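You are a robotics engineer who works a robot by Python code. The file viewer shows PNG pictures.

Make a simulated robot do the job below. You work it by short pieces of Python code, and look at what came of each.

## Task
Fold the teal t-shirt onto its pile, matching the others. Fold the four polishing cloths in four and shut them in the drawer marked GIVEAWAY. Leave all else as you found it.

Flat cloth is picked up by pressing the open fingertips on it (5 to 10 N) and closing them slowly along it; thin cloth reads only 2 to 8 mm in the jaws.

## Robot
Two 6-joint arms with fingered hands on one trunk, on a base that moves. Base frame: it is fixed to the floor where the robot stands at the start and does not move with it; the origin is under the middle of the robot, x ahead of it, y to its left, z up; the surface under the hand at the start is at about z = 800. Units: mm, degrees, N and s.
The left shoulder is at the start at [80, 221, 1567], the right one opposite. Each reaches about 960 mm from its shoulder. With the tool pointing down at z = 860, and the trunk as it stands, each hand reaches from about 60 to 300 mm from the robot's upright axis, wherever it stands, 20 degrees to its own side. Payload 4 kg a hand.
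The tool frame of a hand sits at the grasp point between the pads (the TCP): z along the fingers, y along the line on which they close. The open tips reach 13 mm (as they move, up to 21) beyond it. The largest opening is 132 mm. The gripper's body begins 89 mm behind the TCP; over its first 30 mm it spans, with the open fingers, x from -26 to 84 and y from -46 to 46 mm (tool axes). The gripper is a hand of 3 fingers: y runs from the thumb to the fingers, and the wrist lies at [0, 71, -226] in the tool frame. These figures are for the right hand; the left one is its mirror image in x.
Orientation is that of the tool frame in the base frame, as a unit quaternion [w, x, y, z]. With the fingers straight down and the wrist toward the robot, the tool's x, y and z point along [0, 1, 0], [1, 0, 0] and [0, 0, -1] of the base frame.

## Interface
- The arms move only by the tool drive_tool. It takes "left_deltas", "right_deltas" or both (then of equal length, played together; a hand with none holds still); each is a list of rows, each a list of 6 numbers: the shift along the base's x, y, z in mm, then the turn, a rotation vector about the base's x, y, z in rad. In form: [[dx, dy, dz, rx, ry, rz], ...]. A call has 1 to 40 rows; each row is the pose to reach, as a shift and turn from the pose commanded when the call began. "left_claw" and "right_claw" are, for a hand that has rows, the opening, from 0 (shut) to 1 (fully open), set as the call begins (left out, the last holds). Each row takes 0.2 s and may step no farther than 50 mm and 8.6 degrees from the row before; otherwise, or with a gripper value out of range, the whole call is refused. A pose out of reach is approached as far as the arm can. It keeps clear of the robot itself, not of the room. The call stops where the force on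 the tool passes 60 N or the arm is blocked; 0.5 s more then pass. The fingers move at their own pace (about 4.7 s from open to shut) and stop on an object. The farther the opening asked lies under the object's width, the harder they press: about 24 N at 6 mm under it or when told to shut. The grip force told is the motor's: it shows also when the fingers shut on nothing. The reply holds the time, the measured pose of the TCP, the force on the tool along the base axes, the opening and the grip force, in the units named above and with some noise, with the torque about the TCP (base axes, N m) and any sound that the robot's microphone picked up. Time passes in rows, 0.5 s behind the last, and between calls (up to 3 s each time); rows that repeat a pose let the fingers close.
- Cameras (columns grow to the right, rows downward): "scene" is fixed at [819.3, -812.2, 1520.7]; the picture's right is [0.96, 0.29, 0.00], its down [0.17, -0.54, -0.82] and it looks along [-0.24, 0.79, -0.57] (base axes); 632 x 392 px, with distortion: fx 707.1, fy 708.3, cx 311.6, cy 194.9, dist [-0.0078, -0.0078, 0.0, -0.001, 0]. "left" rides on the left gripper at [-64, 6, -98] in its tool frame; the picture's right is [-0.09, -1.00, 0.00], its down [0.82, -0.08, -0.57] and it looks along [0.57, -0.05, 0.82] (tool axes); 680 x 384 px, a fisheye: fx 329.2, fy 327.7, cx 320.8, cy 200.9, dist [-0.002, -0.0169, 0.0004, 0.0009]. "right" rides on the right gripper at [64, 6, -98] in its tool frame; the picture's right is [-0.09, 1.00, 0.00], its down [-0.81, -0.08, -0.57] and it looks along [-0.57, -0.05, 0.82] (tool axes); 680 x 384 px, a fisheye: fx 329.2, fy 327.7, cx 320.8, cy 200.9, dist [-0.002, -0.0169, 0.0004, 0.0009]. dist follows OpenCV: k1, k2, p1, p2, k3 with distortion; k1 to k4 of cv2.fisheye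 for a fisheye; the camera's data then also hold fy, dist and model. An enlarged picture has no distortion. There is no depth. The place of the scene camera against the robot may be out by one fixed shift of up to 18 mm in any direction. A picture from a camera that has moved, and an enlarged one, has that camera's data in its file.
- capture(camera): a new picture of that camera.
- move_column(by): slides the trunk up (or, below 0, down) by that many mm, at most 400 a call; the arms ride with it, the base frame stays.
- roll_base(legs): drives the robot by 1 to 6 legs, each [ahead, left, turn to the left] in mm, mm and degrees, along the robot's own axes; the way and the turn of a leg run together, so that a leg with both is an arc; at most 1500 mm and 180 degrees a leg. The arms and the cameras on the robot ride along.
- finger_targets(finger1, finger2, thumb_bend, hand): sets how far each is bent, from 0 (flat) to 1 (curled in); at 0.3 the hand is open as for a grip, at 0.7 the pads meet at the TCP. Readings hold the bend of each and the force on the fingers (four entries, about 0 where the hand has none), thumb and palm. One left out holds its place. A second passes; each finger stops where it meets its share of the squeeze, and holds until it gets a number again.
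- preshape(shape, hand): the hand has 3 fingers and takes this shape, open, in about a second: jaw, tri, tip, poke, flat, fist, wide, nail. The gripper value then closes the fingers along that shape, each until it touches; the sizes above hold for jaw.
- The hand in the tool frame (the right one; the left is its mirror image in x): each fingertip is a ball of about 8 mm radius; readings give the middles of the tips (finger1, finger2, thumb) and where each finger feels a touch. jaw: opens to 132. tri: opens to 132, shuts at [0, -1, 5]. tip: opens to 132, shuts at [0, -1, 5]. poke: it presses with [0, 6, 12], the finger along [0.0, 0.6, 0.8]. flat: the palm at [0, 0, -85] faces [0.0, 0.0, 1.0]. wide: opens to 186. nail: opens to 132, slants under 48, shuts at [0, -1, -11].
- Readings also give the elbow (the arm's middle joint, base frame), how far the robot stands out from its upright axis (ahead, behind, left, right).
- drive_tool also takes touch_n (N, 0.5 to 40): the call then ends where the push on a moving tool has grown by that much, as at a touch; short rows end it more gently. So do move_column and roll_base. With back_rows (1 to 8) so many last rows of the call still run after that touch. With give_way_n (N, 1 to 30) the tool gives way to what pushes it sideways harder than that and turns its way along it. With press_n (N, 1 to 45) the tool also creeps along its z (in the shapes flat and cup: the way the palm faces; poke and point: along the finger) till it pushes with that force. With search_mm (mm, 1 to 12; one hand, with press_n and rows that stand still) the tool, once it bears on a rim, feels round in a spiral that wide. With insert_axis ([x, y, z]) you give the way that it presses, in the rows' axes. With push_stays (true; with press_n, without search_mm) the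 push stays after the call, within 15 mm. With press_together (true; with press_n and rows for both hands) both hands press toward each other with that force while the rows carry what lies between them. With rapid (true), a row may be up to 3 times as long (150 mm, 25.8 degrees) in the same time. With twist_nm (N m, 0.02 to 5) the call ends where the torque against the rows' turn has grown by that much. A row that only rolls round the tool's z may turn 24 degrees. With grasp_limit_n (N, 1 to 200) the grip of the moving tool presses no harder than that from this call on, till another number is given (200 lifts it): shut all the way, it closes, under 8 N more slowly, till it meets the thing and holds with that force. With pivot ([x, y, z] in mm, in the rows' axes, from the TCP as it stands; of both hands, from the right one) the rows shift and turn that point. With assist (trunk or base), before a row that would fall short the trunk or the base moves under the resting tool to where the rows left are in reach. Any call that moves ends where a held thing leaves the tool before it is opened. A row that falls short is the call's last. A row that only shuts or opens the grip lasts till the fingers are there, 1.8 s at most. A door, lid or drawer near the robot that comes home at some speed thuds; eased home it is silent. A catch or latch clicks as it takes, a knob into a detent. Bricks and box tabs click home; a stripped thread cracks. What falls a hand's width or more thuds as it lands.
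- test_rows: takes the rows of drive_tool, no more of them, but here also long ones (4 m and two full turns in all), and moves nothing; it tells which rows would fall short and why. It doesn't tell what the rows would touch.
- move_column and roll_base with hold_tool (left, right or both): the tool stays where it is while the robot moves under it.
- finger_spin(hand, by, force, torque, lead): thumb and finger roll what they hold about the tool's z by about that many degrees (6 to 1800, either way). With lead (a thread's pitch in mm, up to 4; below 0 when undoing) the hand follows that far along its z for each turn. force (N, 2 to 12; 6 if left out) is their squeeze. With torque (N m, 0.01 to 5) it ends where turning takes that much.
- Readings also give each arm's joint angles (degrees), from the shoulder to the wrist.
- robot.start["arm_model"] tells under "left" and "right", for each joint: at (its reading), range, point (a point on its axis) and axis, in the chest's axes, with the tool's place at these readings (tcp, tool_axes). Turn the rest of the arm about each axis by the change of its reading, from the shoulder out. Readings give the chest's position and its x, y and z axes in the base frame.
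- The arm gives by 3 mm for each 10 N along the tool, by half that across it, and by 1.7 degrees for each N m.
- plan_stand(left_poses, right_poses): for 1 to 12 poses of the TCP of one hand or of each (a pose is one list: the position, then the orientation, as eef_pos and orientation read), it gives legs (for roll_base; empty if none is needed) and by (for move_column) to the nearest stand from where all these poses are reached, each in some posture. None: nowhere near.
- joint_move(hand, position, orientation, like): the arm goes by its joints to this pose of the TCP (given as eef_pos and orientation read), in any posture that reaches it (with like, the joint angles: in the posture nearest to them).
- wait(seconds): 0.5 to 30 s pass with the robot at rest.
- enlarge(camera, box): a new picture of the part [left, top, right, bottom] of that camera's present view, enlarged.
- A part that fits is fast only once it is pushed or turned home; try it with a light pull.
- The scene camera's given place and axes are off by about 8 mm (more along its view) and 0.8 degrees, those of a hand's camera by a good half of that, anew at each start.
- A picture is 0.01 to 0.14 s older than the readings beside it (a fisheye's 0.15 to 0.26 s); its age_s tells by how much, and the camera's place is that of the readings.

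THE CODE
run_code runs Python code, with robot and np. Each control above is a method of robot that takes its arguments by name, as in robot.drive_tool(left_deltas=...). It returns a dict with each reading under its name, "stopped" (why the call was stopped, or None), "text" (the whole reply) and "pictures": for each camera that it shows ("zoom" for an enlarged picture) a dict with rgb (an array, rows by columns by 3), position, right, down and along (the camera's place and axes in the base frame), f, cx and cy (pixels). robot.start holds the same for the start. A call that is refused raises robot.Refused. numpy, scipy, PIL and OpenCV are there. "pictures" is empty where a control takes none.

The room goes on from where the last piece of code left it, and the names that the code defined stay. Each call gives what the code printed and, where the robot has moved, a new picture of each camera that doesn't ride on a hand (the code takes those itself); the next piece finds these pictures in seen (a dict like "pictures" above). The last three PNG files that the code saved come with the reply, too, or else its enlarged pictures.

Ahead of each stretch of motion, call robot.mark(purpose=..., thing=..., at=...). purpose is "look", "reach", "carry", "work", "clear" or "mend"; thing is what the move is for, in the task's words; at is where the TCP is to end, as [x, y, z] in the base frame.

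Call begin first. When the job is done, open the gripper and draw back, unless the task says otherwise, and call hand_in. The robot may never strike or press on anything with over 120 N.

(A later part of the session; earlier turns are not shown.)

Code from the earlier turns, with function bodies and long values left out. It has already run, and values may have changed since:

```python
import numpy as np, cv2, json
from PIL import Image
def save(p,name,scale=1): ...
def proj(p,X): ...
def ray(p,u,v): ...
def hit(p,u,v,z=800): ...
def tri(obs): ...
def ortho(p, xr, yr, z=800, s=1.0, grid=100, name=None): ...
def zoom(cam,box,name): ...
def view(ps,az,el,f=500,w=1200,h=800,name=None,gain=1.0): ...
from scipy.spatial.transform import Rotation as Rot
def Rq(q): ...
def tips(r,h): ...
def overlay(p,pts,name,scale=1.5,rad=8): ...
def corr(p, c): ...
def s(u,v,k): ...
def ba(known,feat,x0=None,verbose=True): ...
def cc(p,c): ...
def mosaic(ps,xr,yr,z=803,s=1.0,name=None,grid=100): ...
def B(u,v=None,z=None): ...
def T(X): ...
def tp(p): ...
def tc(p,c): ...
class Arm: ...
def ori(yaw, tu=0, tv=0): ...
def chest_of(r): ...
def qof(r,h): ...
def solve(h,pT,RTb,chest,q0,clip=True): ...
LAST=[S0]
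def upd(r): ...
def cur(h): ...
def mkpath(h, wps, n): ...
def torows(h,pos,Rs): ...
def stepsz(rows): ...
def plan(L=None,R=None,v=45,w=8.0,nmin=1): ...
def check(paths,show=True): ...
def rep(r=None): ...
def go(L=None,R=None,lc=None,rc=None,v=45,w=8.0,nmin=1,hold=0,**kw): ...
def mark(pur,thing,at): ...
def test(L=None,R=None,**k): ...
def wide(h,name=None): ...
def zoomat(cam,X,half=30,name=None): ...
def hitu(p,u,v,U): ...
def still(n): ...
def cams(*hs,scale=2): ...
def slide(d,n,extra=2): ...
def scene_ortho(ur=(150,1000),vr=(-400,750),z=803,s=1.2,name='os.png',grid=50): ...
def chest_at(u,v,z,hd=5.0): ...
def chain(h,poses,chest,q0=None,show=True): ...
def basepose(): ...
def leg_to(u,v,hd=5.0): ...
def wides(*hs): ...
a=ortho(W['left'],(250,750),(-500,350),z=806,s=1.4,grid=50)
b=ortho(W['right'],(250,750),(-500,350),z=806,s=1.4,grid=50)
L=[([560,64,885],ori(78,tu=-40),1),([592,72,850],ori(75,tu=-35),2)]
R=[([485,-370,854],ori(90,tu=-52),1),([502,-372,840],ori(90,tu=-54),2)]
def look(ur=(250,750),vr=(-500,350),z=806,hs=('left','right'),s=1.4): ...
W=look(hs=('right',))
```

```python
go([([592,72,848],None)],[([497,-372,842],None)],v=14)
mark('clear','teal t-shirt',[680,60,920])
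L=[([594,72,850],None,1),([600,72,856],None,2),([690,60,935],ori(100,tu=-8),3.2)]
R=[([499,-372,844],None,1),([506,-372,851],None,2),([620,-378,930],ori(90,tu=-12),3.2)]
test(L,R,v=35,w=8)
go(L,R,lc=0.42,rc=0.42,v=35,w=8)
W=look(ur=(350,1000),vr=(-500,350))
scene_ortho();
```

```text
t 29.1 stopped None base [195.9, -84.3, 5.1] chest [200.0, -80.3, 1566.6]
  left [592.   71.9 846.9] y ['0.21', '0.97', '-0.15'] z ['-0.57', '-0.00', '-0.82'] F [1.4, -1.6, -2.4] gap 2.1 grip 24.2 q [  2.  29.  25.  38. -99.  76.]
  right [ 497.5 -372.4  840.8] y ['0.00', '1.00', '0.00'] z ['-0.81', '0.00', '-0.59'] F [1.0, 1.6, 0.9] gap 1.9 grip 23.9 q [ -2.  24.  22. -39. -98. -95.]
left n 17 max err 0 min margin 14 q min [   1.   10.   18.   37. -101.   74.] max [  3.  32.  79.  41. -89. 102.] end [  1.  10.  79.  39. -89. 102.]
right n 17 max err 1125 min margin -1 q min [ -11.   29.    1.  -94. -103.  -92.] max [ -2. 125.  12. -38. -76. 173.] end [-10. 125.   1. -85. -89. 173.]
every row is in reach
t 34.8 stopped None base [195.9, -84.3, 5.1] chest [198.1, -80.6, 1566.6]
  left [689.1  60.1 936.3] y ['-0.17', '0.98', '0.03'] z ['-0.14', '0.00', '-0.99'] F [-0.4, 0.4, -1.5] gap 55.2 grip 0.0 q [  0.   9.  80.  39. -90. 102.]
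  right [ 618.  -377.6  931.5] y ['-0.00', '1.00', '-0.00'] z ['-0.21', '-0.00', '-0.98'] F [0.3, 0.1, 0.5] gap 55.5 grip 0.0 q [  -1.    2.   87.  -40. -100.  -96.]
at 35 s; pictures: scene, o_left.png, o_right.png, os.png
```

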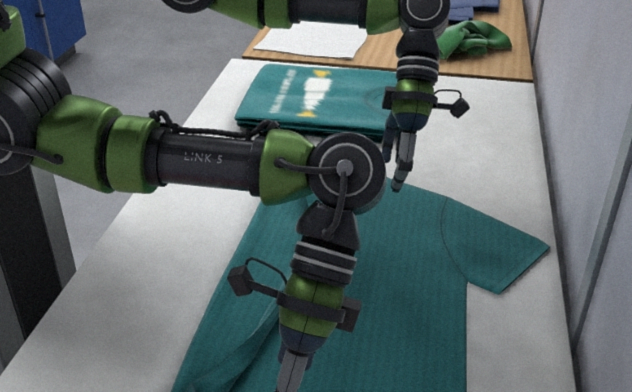

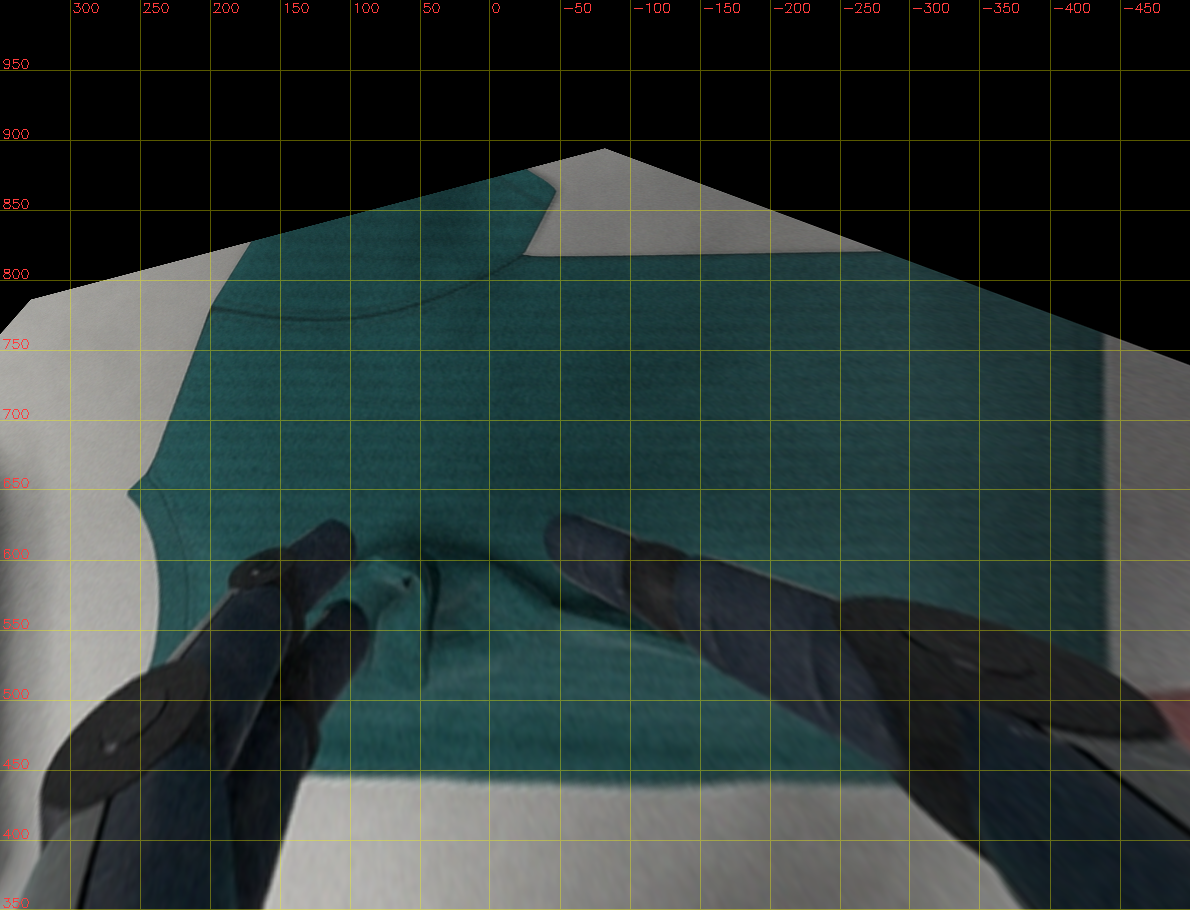

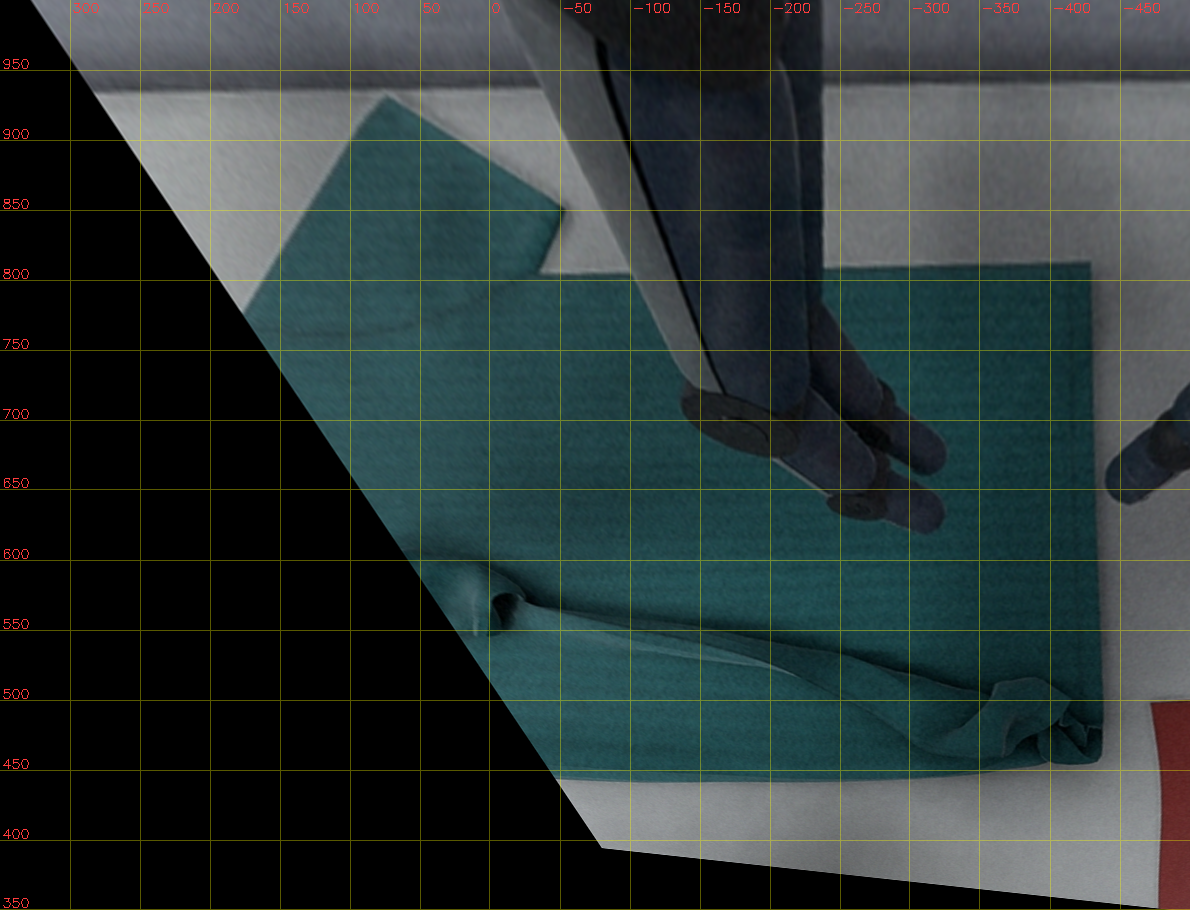

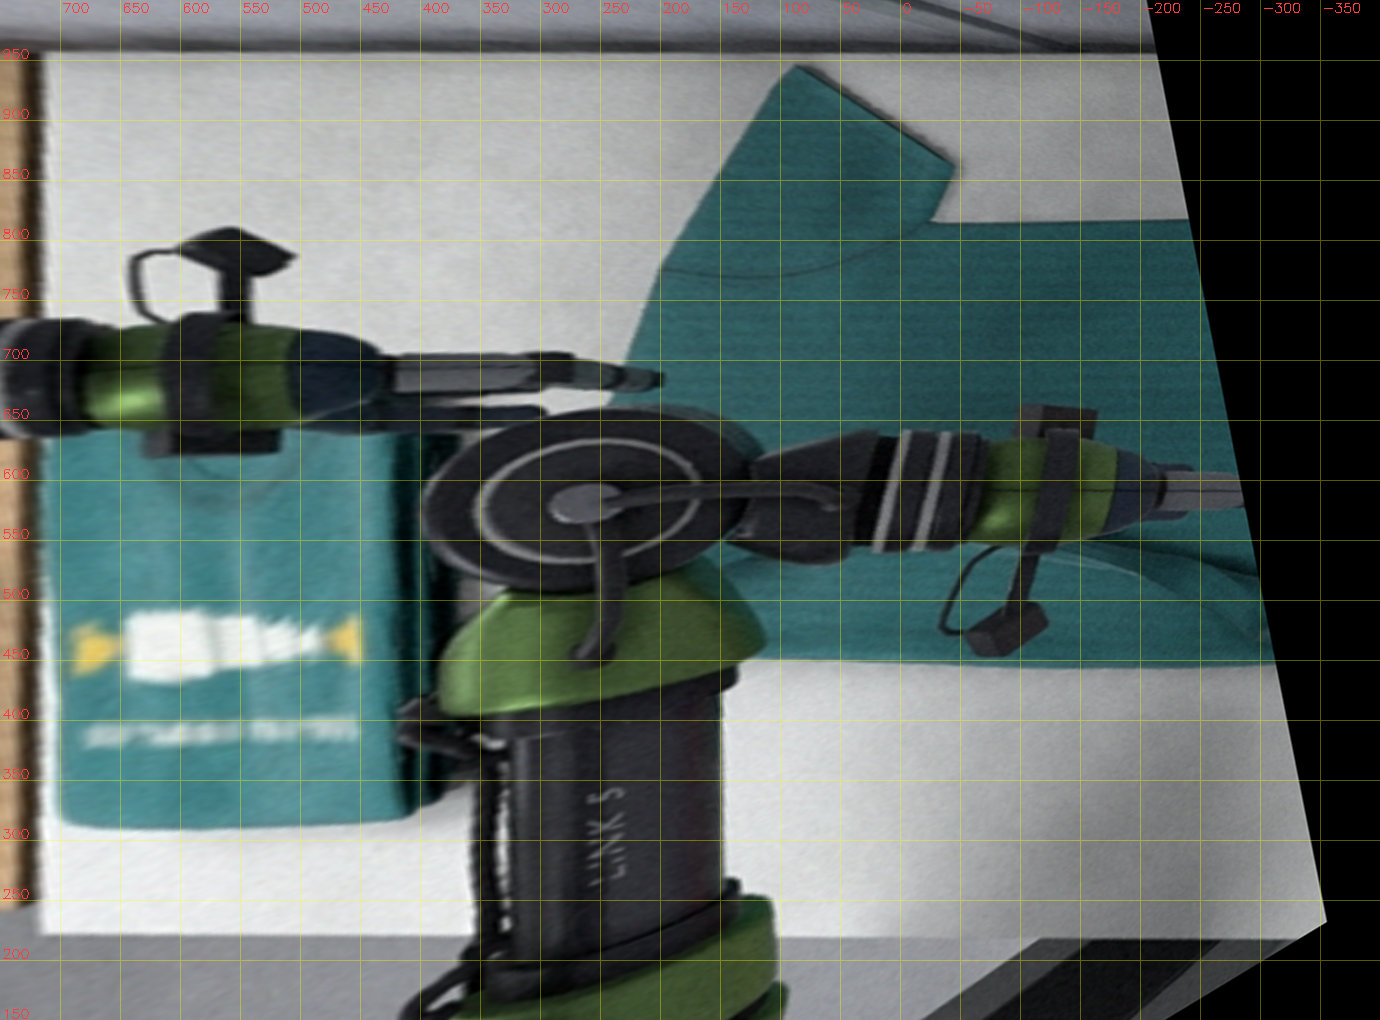

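```python
za1=zoomat('right',[490,-370,815],75,'z1.png')
za2=zoomat('left',[560,50,815],70,'z2.png')
za3=zoom('scene',(160,270,330,392),'z3.png')
```

```text
at 35 s; pictures: z1.png, z2.png, z3.png
```

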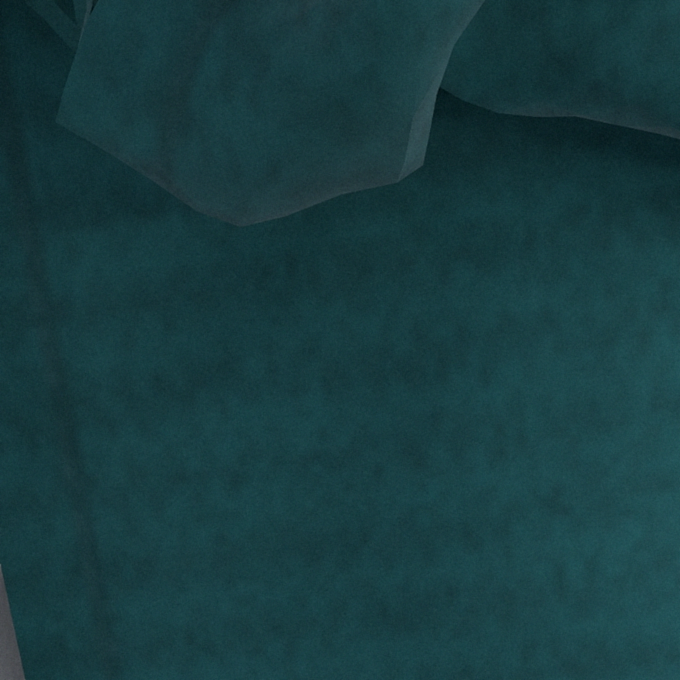

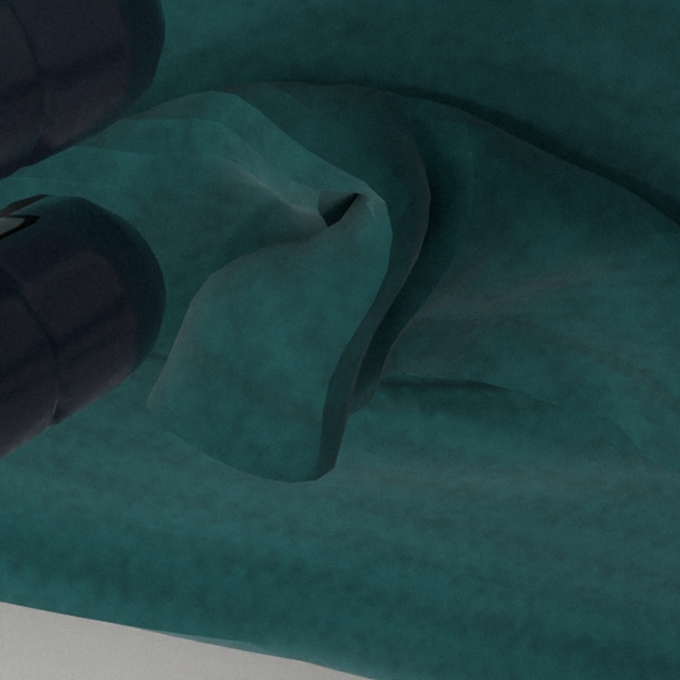

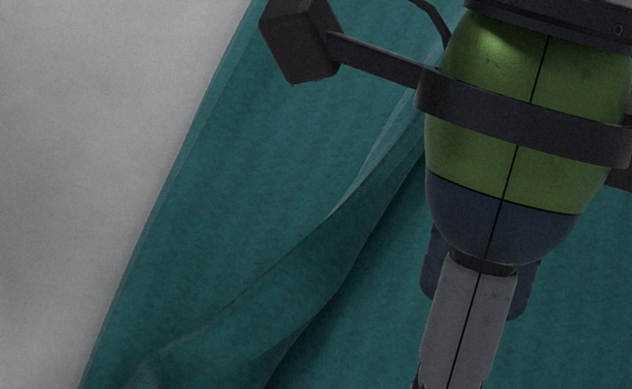

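```python
def gain(p,g,name,scale=1.4):
    im=np.clip(p['rgb'].astype(float)*g,0,255).astype(np.uint8)
    Image.fromarray(im).resize((int(im.shape[1]*scale),int(im.shape[0]*scale)),Image.LANCZOS).save(name)
zq=zoom('right',(200,0,540,10),'z1.png'); ZQ=tc(zq,'right')
im=ortho(ZQ,(420,620),(-470,-150),z=815,s=3.5,grid=50); Image.fromarray(np.clip(im*1.8,0,255).astype(np.uint8)).save('z1.png')
zq2=zoom('left',(150,60,480,300),'z2.png'); gain(zq2,1.6,'z2.png')
```

```text
at 35 s; pictures: z1.png, z2.png
```

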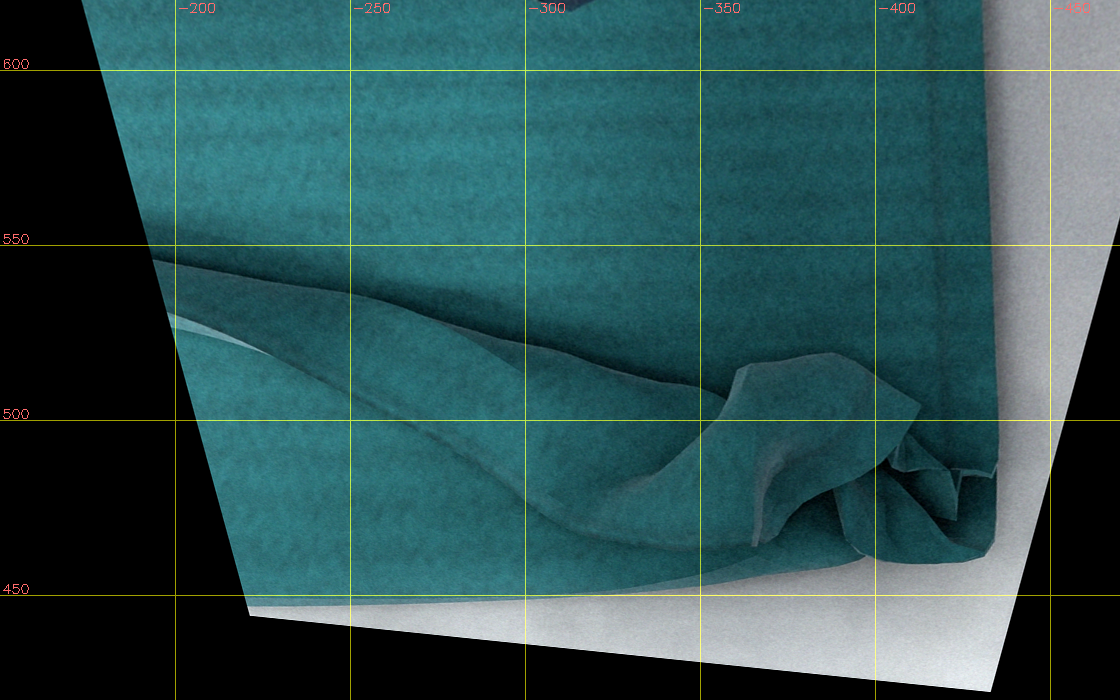

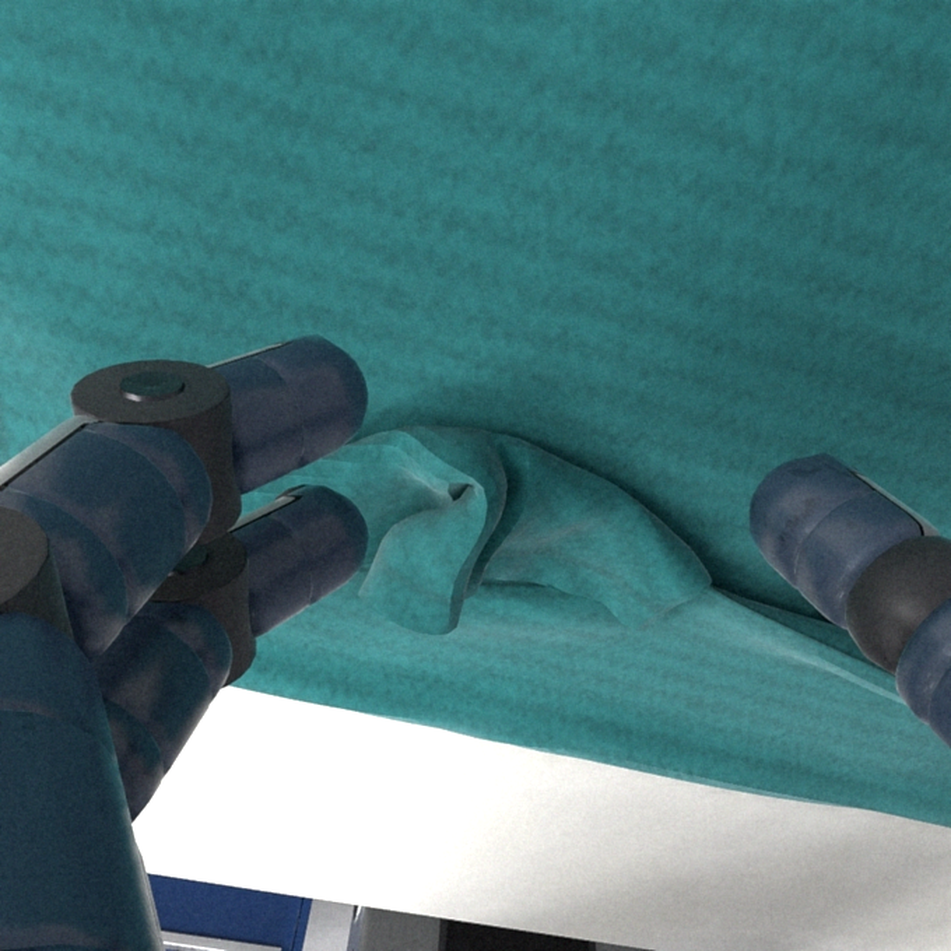

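```python
mark('mend','teal t-shirt',[520,60,875])
L=[([600,60,915],ori(55,tu=0)),([520,60,880],ori(0,tu=6))]
R=[([540,-360,905],ori(35,tu=0)),([468,-345,870],ori(-25,tu=6))]
test(L,R)
go(L,R,lc=0.1,rc=0.1)
W=look(ur=(400,700),vr=(-480,280),z=812,s=1.8)
C=cams('left')
```

```text
left n 19 max err 6 min margin -1 q min [ -12.  -10.   80.    7. -116.   13.] max [  0.   9.  93.  39. -91.  99.] end [ -12.  -10.   93.    7. -116.   13.]
right n 19 max err 25 min margin -1 q min [  -1.  -18.   87.  -40. -116.  -93.] max [  13.    2.   98.    9. -101.   12.] end [  13.  -18.   98.    9. -113.   12.]
left hand would fall short: row 13, 14, 15, 16, 17, 18, 19 (row 13: joint 5 at its end (1 is at the shoulder); short by 5.0 mm and 3.0 degrees; no clear posture reaches the last pose from here; it does with the base 100.0 mm ahead and 0.0 to the left; it does with the tool turned by [11.0, -10.0, 1.0] degrees about the base axes; with assist the robot looks for a place from which the rows are in reach)
right hand would fall short: row 8, 9, 10, 11, 12, 13, 14, 15, 16, 17, 18, 19 (row 8: joint 5 at its end (1 is at the shoulder); short by 5.0 mm and 4.0 degrees; another posture of the arm reaches the last pose; with assist the robot looks for a place from which the rows are in reach)
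t 36.8 stopped None base [195.9, -84.3, 5.2] chest [196.7, -80.9, 1566.6]
  left [608.   59.9 917.3] y ['0.50', '0.87', '-0.00'] z ['-0.01', '0.00', '-1.00'] F [0.4, 0.1, 0.1] gap 12.2 grip 0.1 q [  -1.    0.   88.   36. -108.   66.]
  right [ 556.7 -365.   910.9] y ['0.67', '0.74', '-0.01'] z ['-0.04', '0.02', '-1.00'] F [-0.2, -0.5, -0.1] gap 13.0 grip 0.0 q [   0.   -5.   92.  -31. -115.  -55.]
at 37 s; pictures: scene, o_left.png, o_right.png, left.png
```

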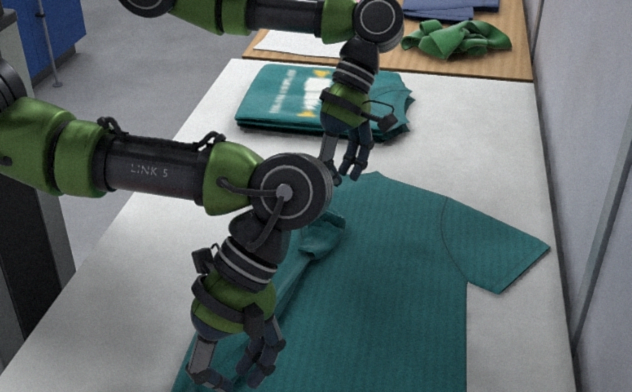

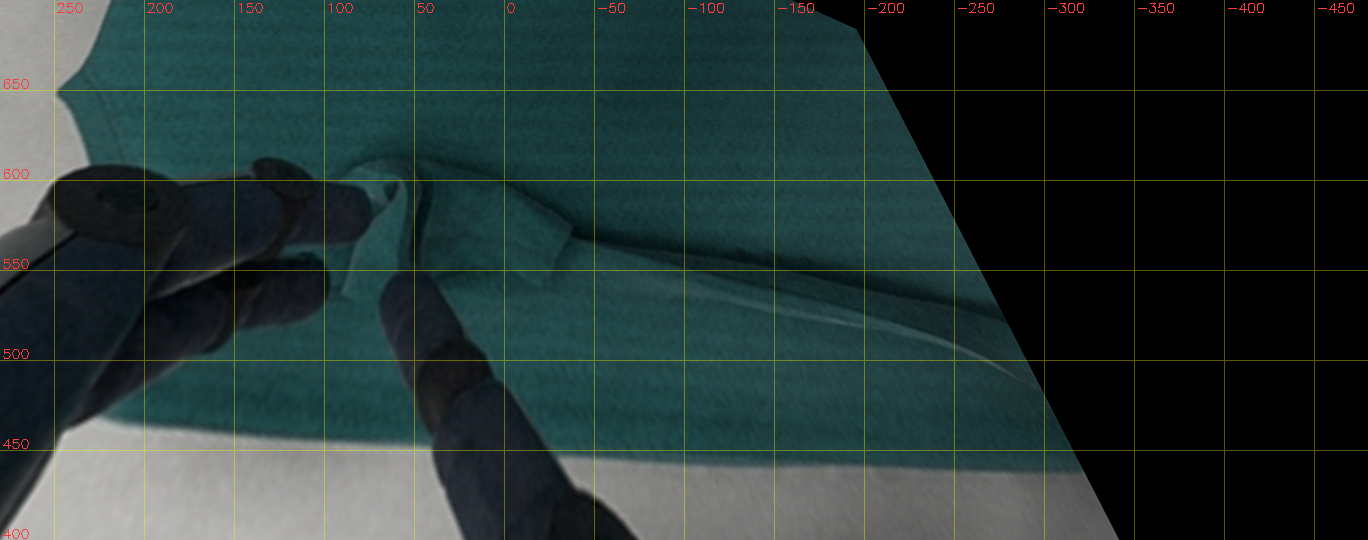

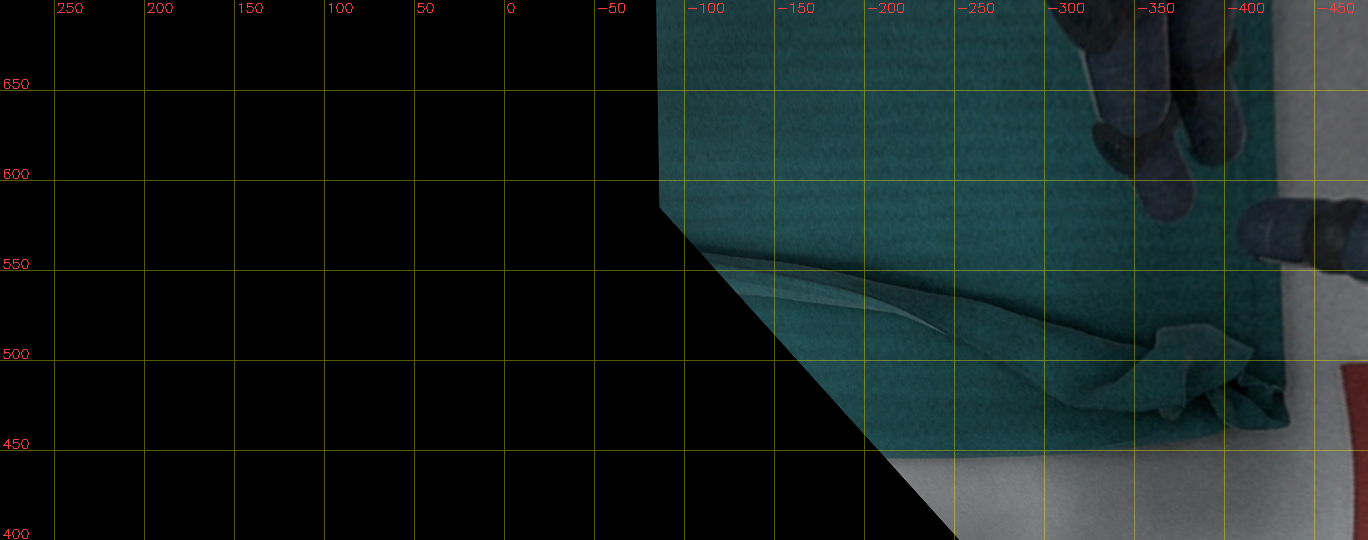

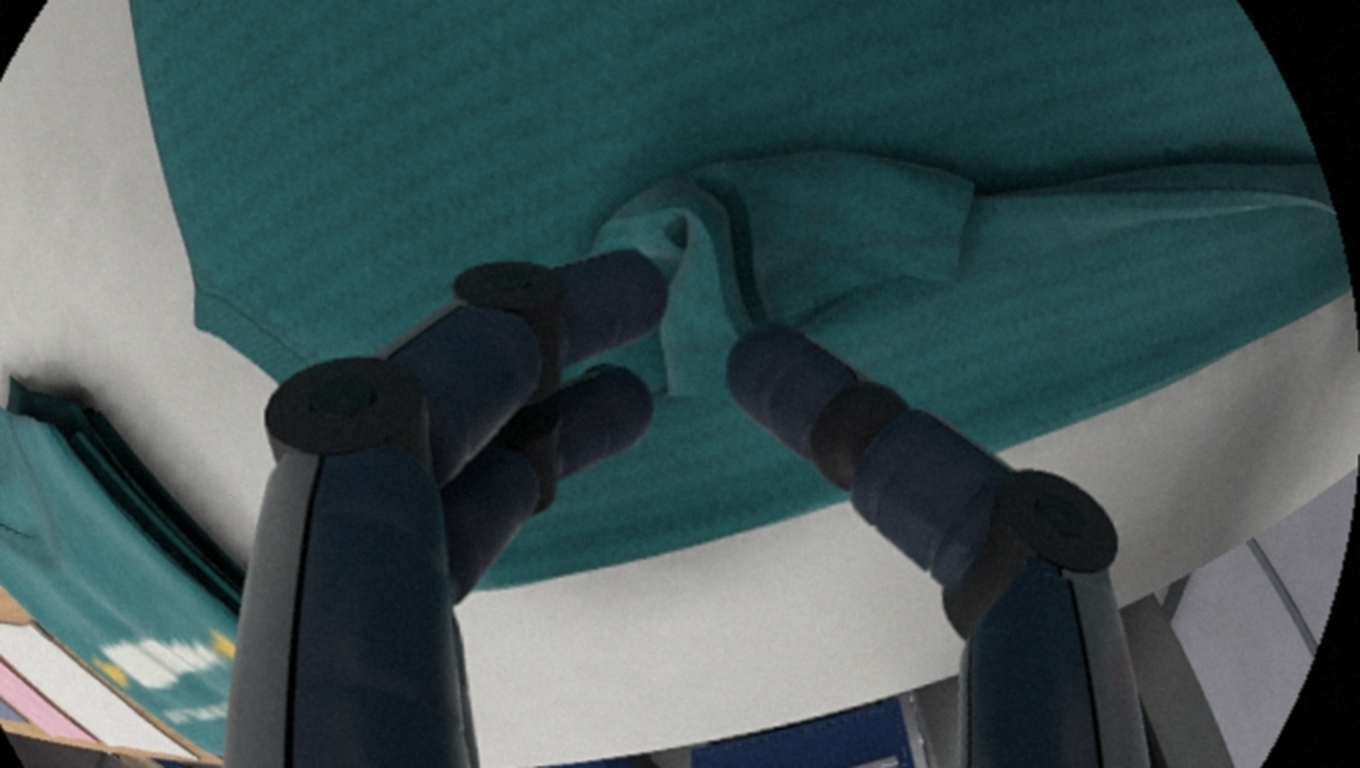

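```python
def go(L=None,R=None,lc=None,rc=None,v=45,w=8.0,nmin=1,hold=0,force=False,**kw):
    rows,paths=plan(L,R,v,w,nmin)
    a={h+'_deltas':r+[r[-1]]*hold for h,r in rows.items()}
    t=robot.test_rows(**a)['text']
    if 'every row is in reach' not in t and not force:
        check(paths); print('\n'.join(l for l in t.split('\n') if 'fingertips at' not in l)); raise Exception('not in reach; nothing moved')
    if lc is not None: a['left_claw']=lc
    if rc is not None: a['right_claw']=rc
    r=upd(robot.drive_tool(**a,**kw)); rep(r); return r
c=chest_of(LAST[0])
chain('left',[([570,55,880],ori(30,tu=10)),([530,45,850],ori(0,tu=12)),([530,45,820],ori(0,tu=8)),([560,45,819],ori(0,tu=3)),([588,45,819],ori(0,tu=1.5))],c)
chain('right',[([510,-350,880],ori(15,tu=14)),([470,-340,850],ori(-20,tu=12)),([470,-340,820],ori(-20,tu=8)),([495,-352,819],ori(-20,tu=3)),([522,-362,819],ori(-20,tu=1.5))],c)
print(LAST[0]['trunk travel left (down, up)'])
# heights of the lumps
Wl=W['left']; Wr=W['right']
zs=zoom('scene',(290,190,370,280),'zs.png')
```

```text
left [570  55 880] [  -6.   -7.   90.   22. -106.   36.] e 0 m 9 elbow [ 258.  124. 1190.] wrist [ 591.   90. 1113.]
   left [530  45 850] [ -15.  -10.   88.    7. -105.   15.] e 0 m 10 elbow [ 236.  131. 1191.] wrist [ 552.   45. 1085.]
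   left [530  45 820] [ -15.   -6.   79.    8. -104.   14.] e 0 m 11 elbow [ 263.  124. 1190.] wrist [ 569.   45. 1053.]
   left [560  45 819] [ -13.    2.   69.    8. -107.   12.] e 0 m 8 elbow [ 314.  112. 1194.] wrist [ 619.   45. 1048.]
   left [588  45 819] [ -12.    8.   61.    7. -107.   11.] e 0 m 8 elbow [ 351.  106. 1201.] wrist [ 653.   45. 1046.]
   right [ 510 -350  880] [   3.  -18.  100.  -11. -107.  -18.] e 0 m 8 elbow [ 188. -314. 1198.] wrist [ 522. -332. 1115.]
   right [ 470 -340  850] [  12.  -21.   97.    8. -104.    7.] e 0 m 11 elbow [ 171. -299. 1202.] wrist [ 488. -364. 1084.]
   right [ 470 -340  820] [  11.  -16.   88.    7. -103.    8.] e 0 m 12 elbow [ 197. -305. 1196.] wrist [ 504. -364. 1053.]
   right [ 495 -352  819] [  12.   -9.   81.    6. -108.    8.] e 0 m 7 elbow [ 243. -314. 1191.] wrist [ 550. -376. 1048.]
   right [ 522 -362  819] [  12.   -4.   75.    6. -110.    8.] e 0 m 5 elbow [ 277. -321. 1190.] wrist [ 583. -386. 1046.]
[-819.0, 21.0]
at 37 s; pictures: zs.png
```

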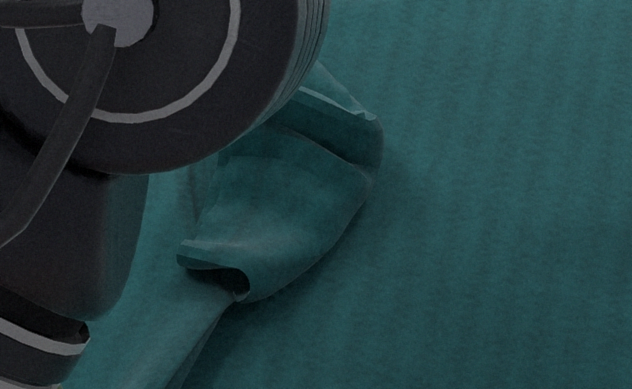

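```python
mark('mend','teal t-shirt',[530,40,819])
L=[([570,52,885],ori(32,tu=11),1),([531,41,850],ori(2,tu=10),2),([530,40,820],ori(0,tu=6),2.6)]
R=[([512,-356,885],ori(14,tu=13),1),([470,-351,850],ori(-26,tu=11),2),([470,-351,821],ori(-28,tu=7),2.6)]
go(L,R,v=30)
C=cams('left','right')
```

```text
t 40.8 stopped None base [195.9, -84.3, 5.2] chest [196.2, -80.7, 1566.7]
  left [530.6  40.  820.6] y ['0.99', '-0.00', '0.10'] z ['0.10', '0.00', '-0.99'] F [-0.2, 0.7, 0.8] gap 12.4 grip 0.1 q [ -15.   -5.   78.    9. -106.   15.]
  right [ 471.2 -351.   821.6] y ['0.88', '-0.46', '0.11'] z ['0.12', '-0.00', '-0.99'] F [-0.2, -0.4, 3.8] gap 13.3 grip 0.1 q [  16.  -16.   88.   10. -104.   11.]
at 41 s; pictures: scene, left.png, right.png
```

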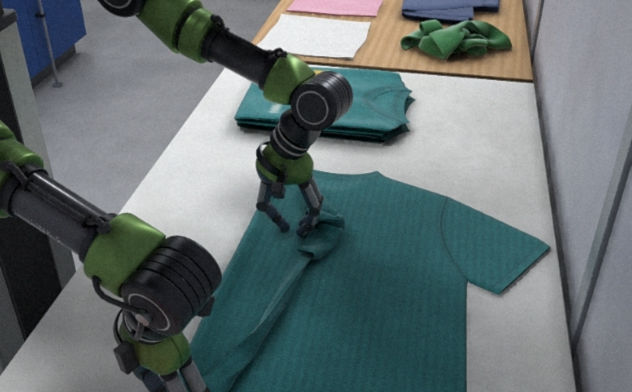

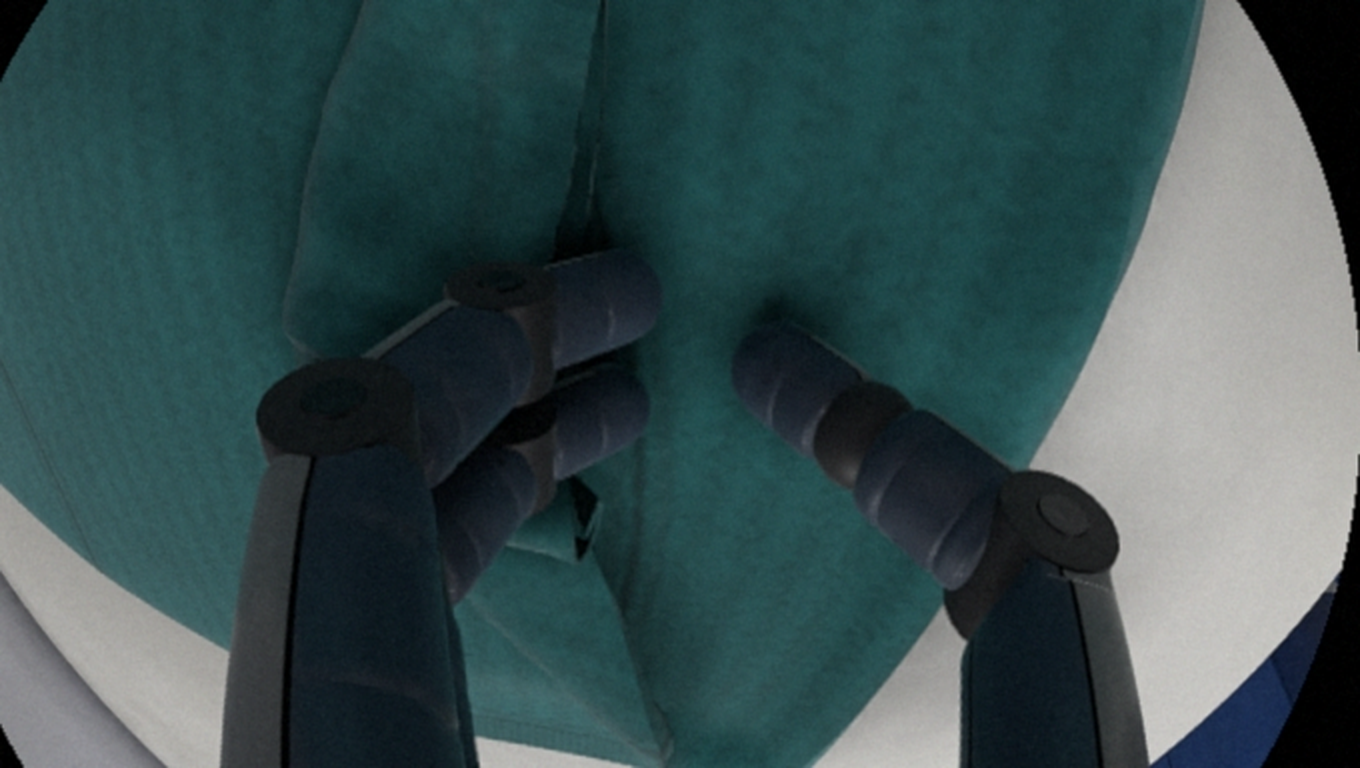

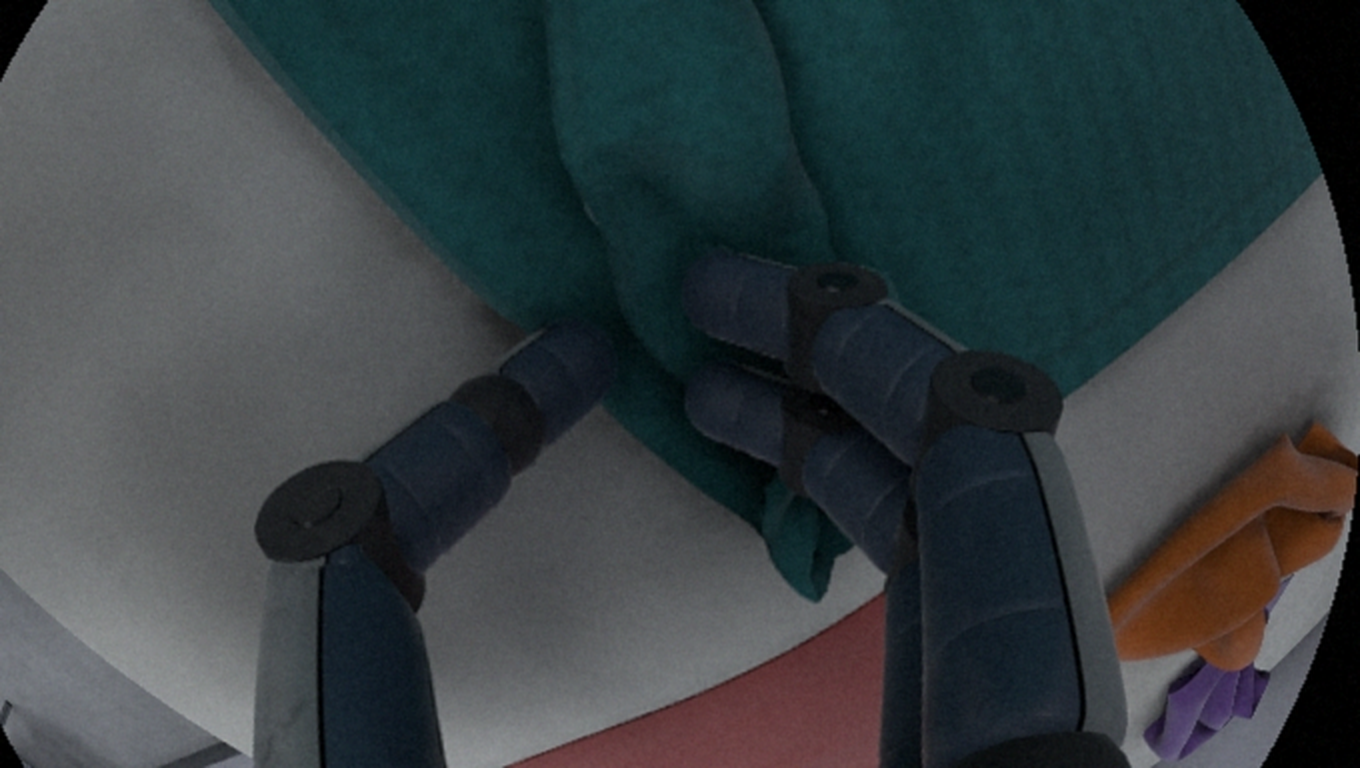

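```python
def run(paths,lc=None,rc=None,force=False,**kw):
    a={h+'_deltas':torows(h,*paths[h]) for h in paths}
    t=robot.test_rows(**a)['text']
    if 'every row is in reach' not in t and not force:
        check(paths); print('\n'.join(l for l in t.split('\n') if 'fingertips at' not in l)); raise Exception('not in reach; nothing moved')
    if lc is not None: a['left_claw']=lc
    if rc is not None: a['right_claw']=rc
    r=upd(robot.drive_tool(**a,**kw)); rep(r); return r
def pinned(tip,yaw,g0,g1,dz,n=None,side=-1,extra=1,tipz=4.5):
    # keeps one side's tip (side -1 thumb, +1 fingers) at 'tip' (ball centre) while the gap goes g0->g1; other side dz higher
    n=n or int(np.ceil(abs(g1-g0)/28/0.2)); pos=[];Rs=[]
    for i in range(n+extra):
        g=g0+(g1-g0)*min(1,(i+1)/n); sep=g+17
        a=np.degrees(np.arcsin(dz/sep))*(-side)
        R=Rot.from_rotvec([0,0,np.radians(yaw)]).as_matrix()@ori(0,tu=a)
        pos.append(np.array(tip)-R@np.array([0,side*sep/2,tipz])); Rs.append(R)
    return np.array(pos),np.array(Rs)
for h in('left','right'): print(T(tips(LAST[0],h)))
tl_=T(tips(LAST[0],'left'))[2]; tr_=T(tips(LAST[0],'right'))[2]
pl=pinned([tl_[0],tl_[1],812.3],0,13,132,3.2); pr=pinned([tr_[0],tr_[1],812.6],-28,13,132,4.5)
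print(pl[0][[0,-1]],pr[0][[0,-1]])
mark('mend','teal t-shirt',pl[0][-1])
r=run({'left':pl,'right':pr},lc=1,rc=1)
C=cams('left','right')
```

```text
[[546.3  27.6 817.3]
 [545.1  52.5 817.5]
 [514.8  40.1 814.6]]
[[ 490.  -346.6  819.2]
 [ 478.4 -367.6  817.2]
 [ 458.6 -344.3  815.6]]
[[532.1  40.1 818.4]
 [589.2  40.1 818.4]] [[ 473.6 -352.3  819.3]
 [ 524.3 -379.2  819.3]]
t 45.8 stopped None base [195.9, -84.3, 5.2] chest [197.4, -81.2, 1566.6]
  left [589.   39.4 818.6] y ['1.00', '-0.00', '0.02'] z ['0.02', '0.00', '-1.00'] F [-1.2, 0.3, 1.4] gap 132.0 grip 0.0 q [ -12.    8.   62.    8. -108.   12.]
  right [ 523.4 -379.5  817.9] y ['0.88', '-0.47', '0.03'] z ['0.03', '-0.02', '-1.00'] F [-0.4, -0.2, 0.9] gap 131.4 grip 0.1 q [  17.   -4.   76.    8. -109.   12.]
at 46 s; pictures: scene, left.png, right.png
```

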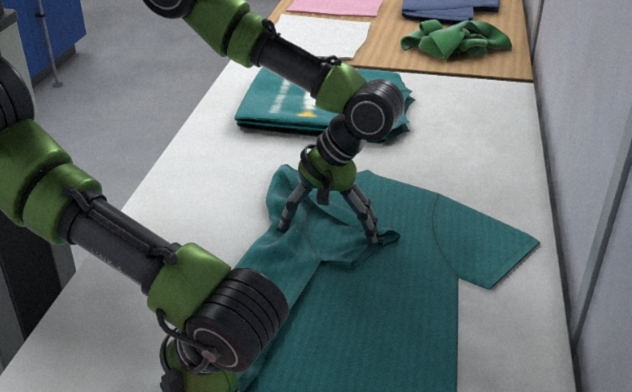

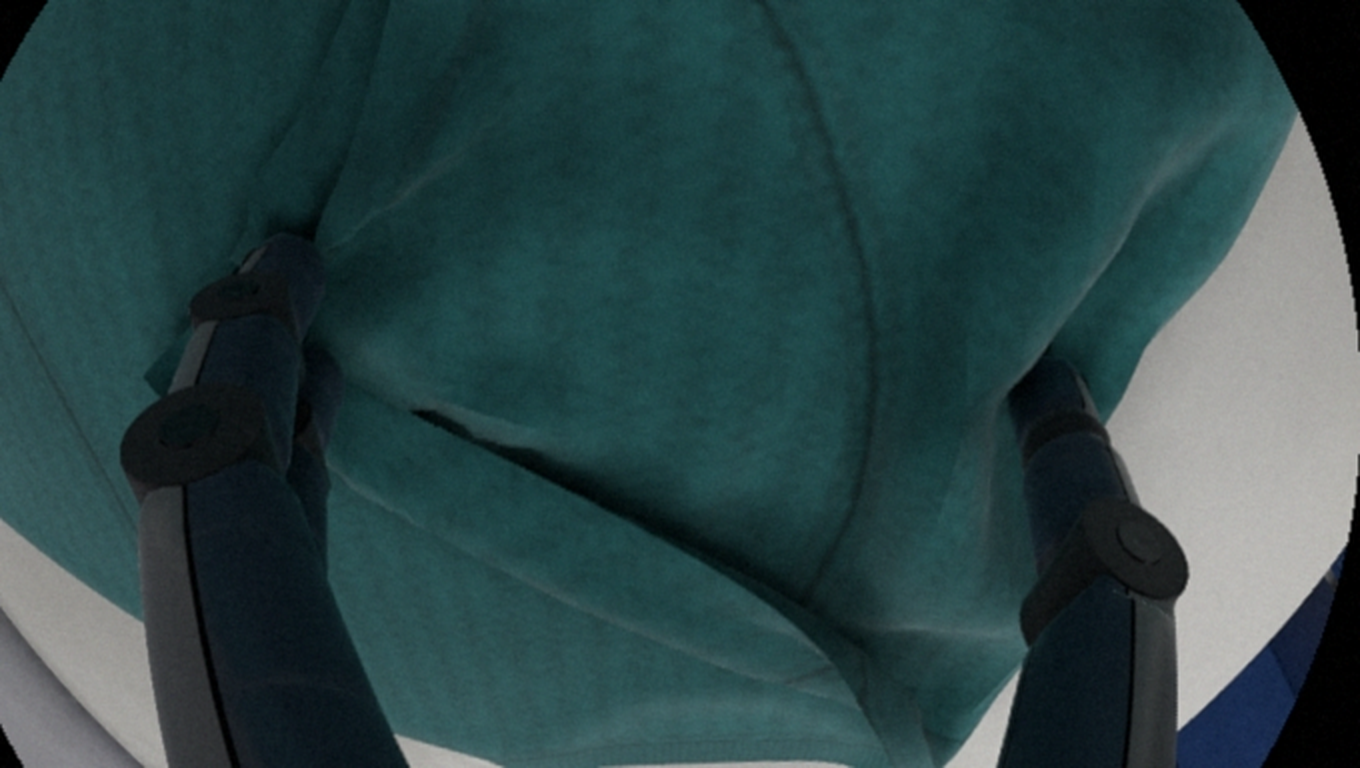

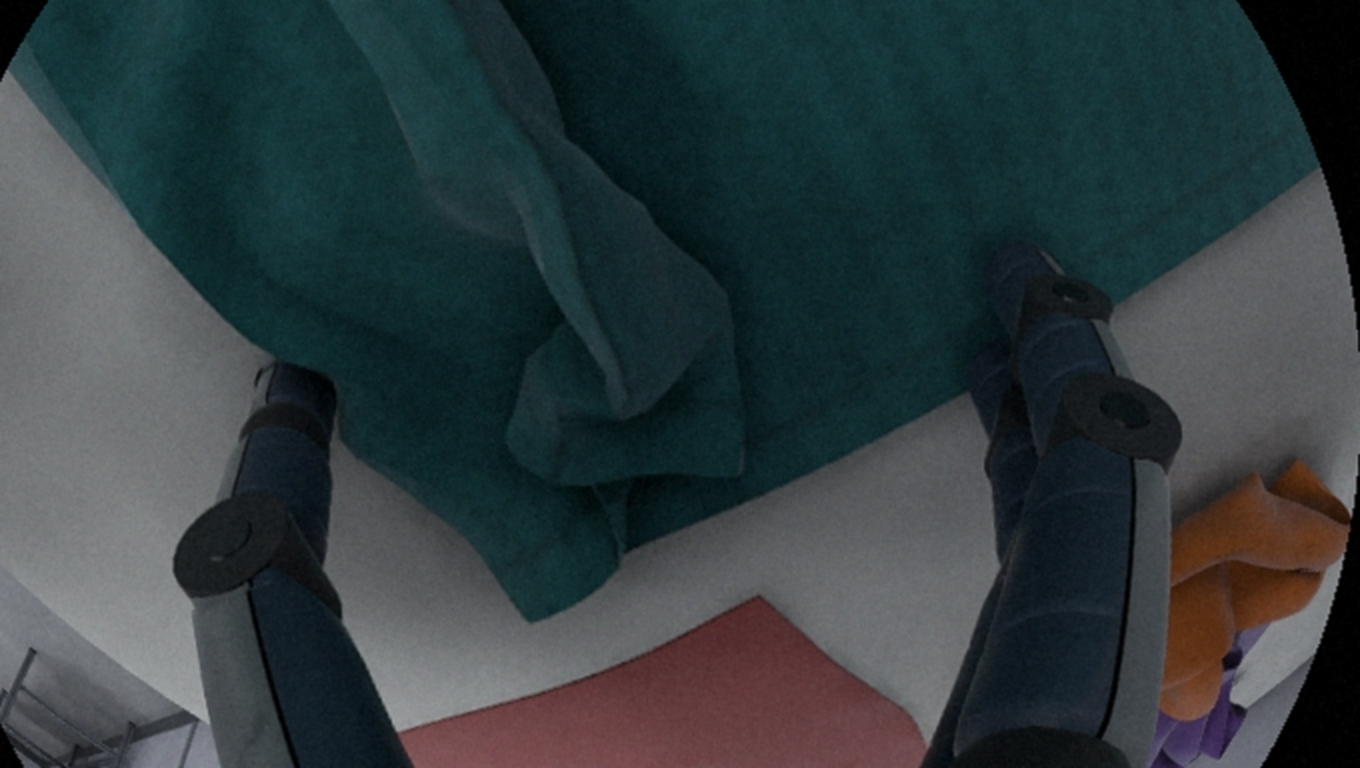

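```python
W=look(ur=(380,850),vr=(-480,300),z=808,s=1.7)
zs=zoom('scene',(200,140,450,330),'zs.png'); gain(zs,1.3,'zs.png',1.8)
```

```text
at 46 s; pictures: o_left.png, o_right.png, zs.png
```

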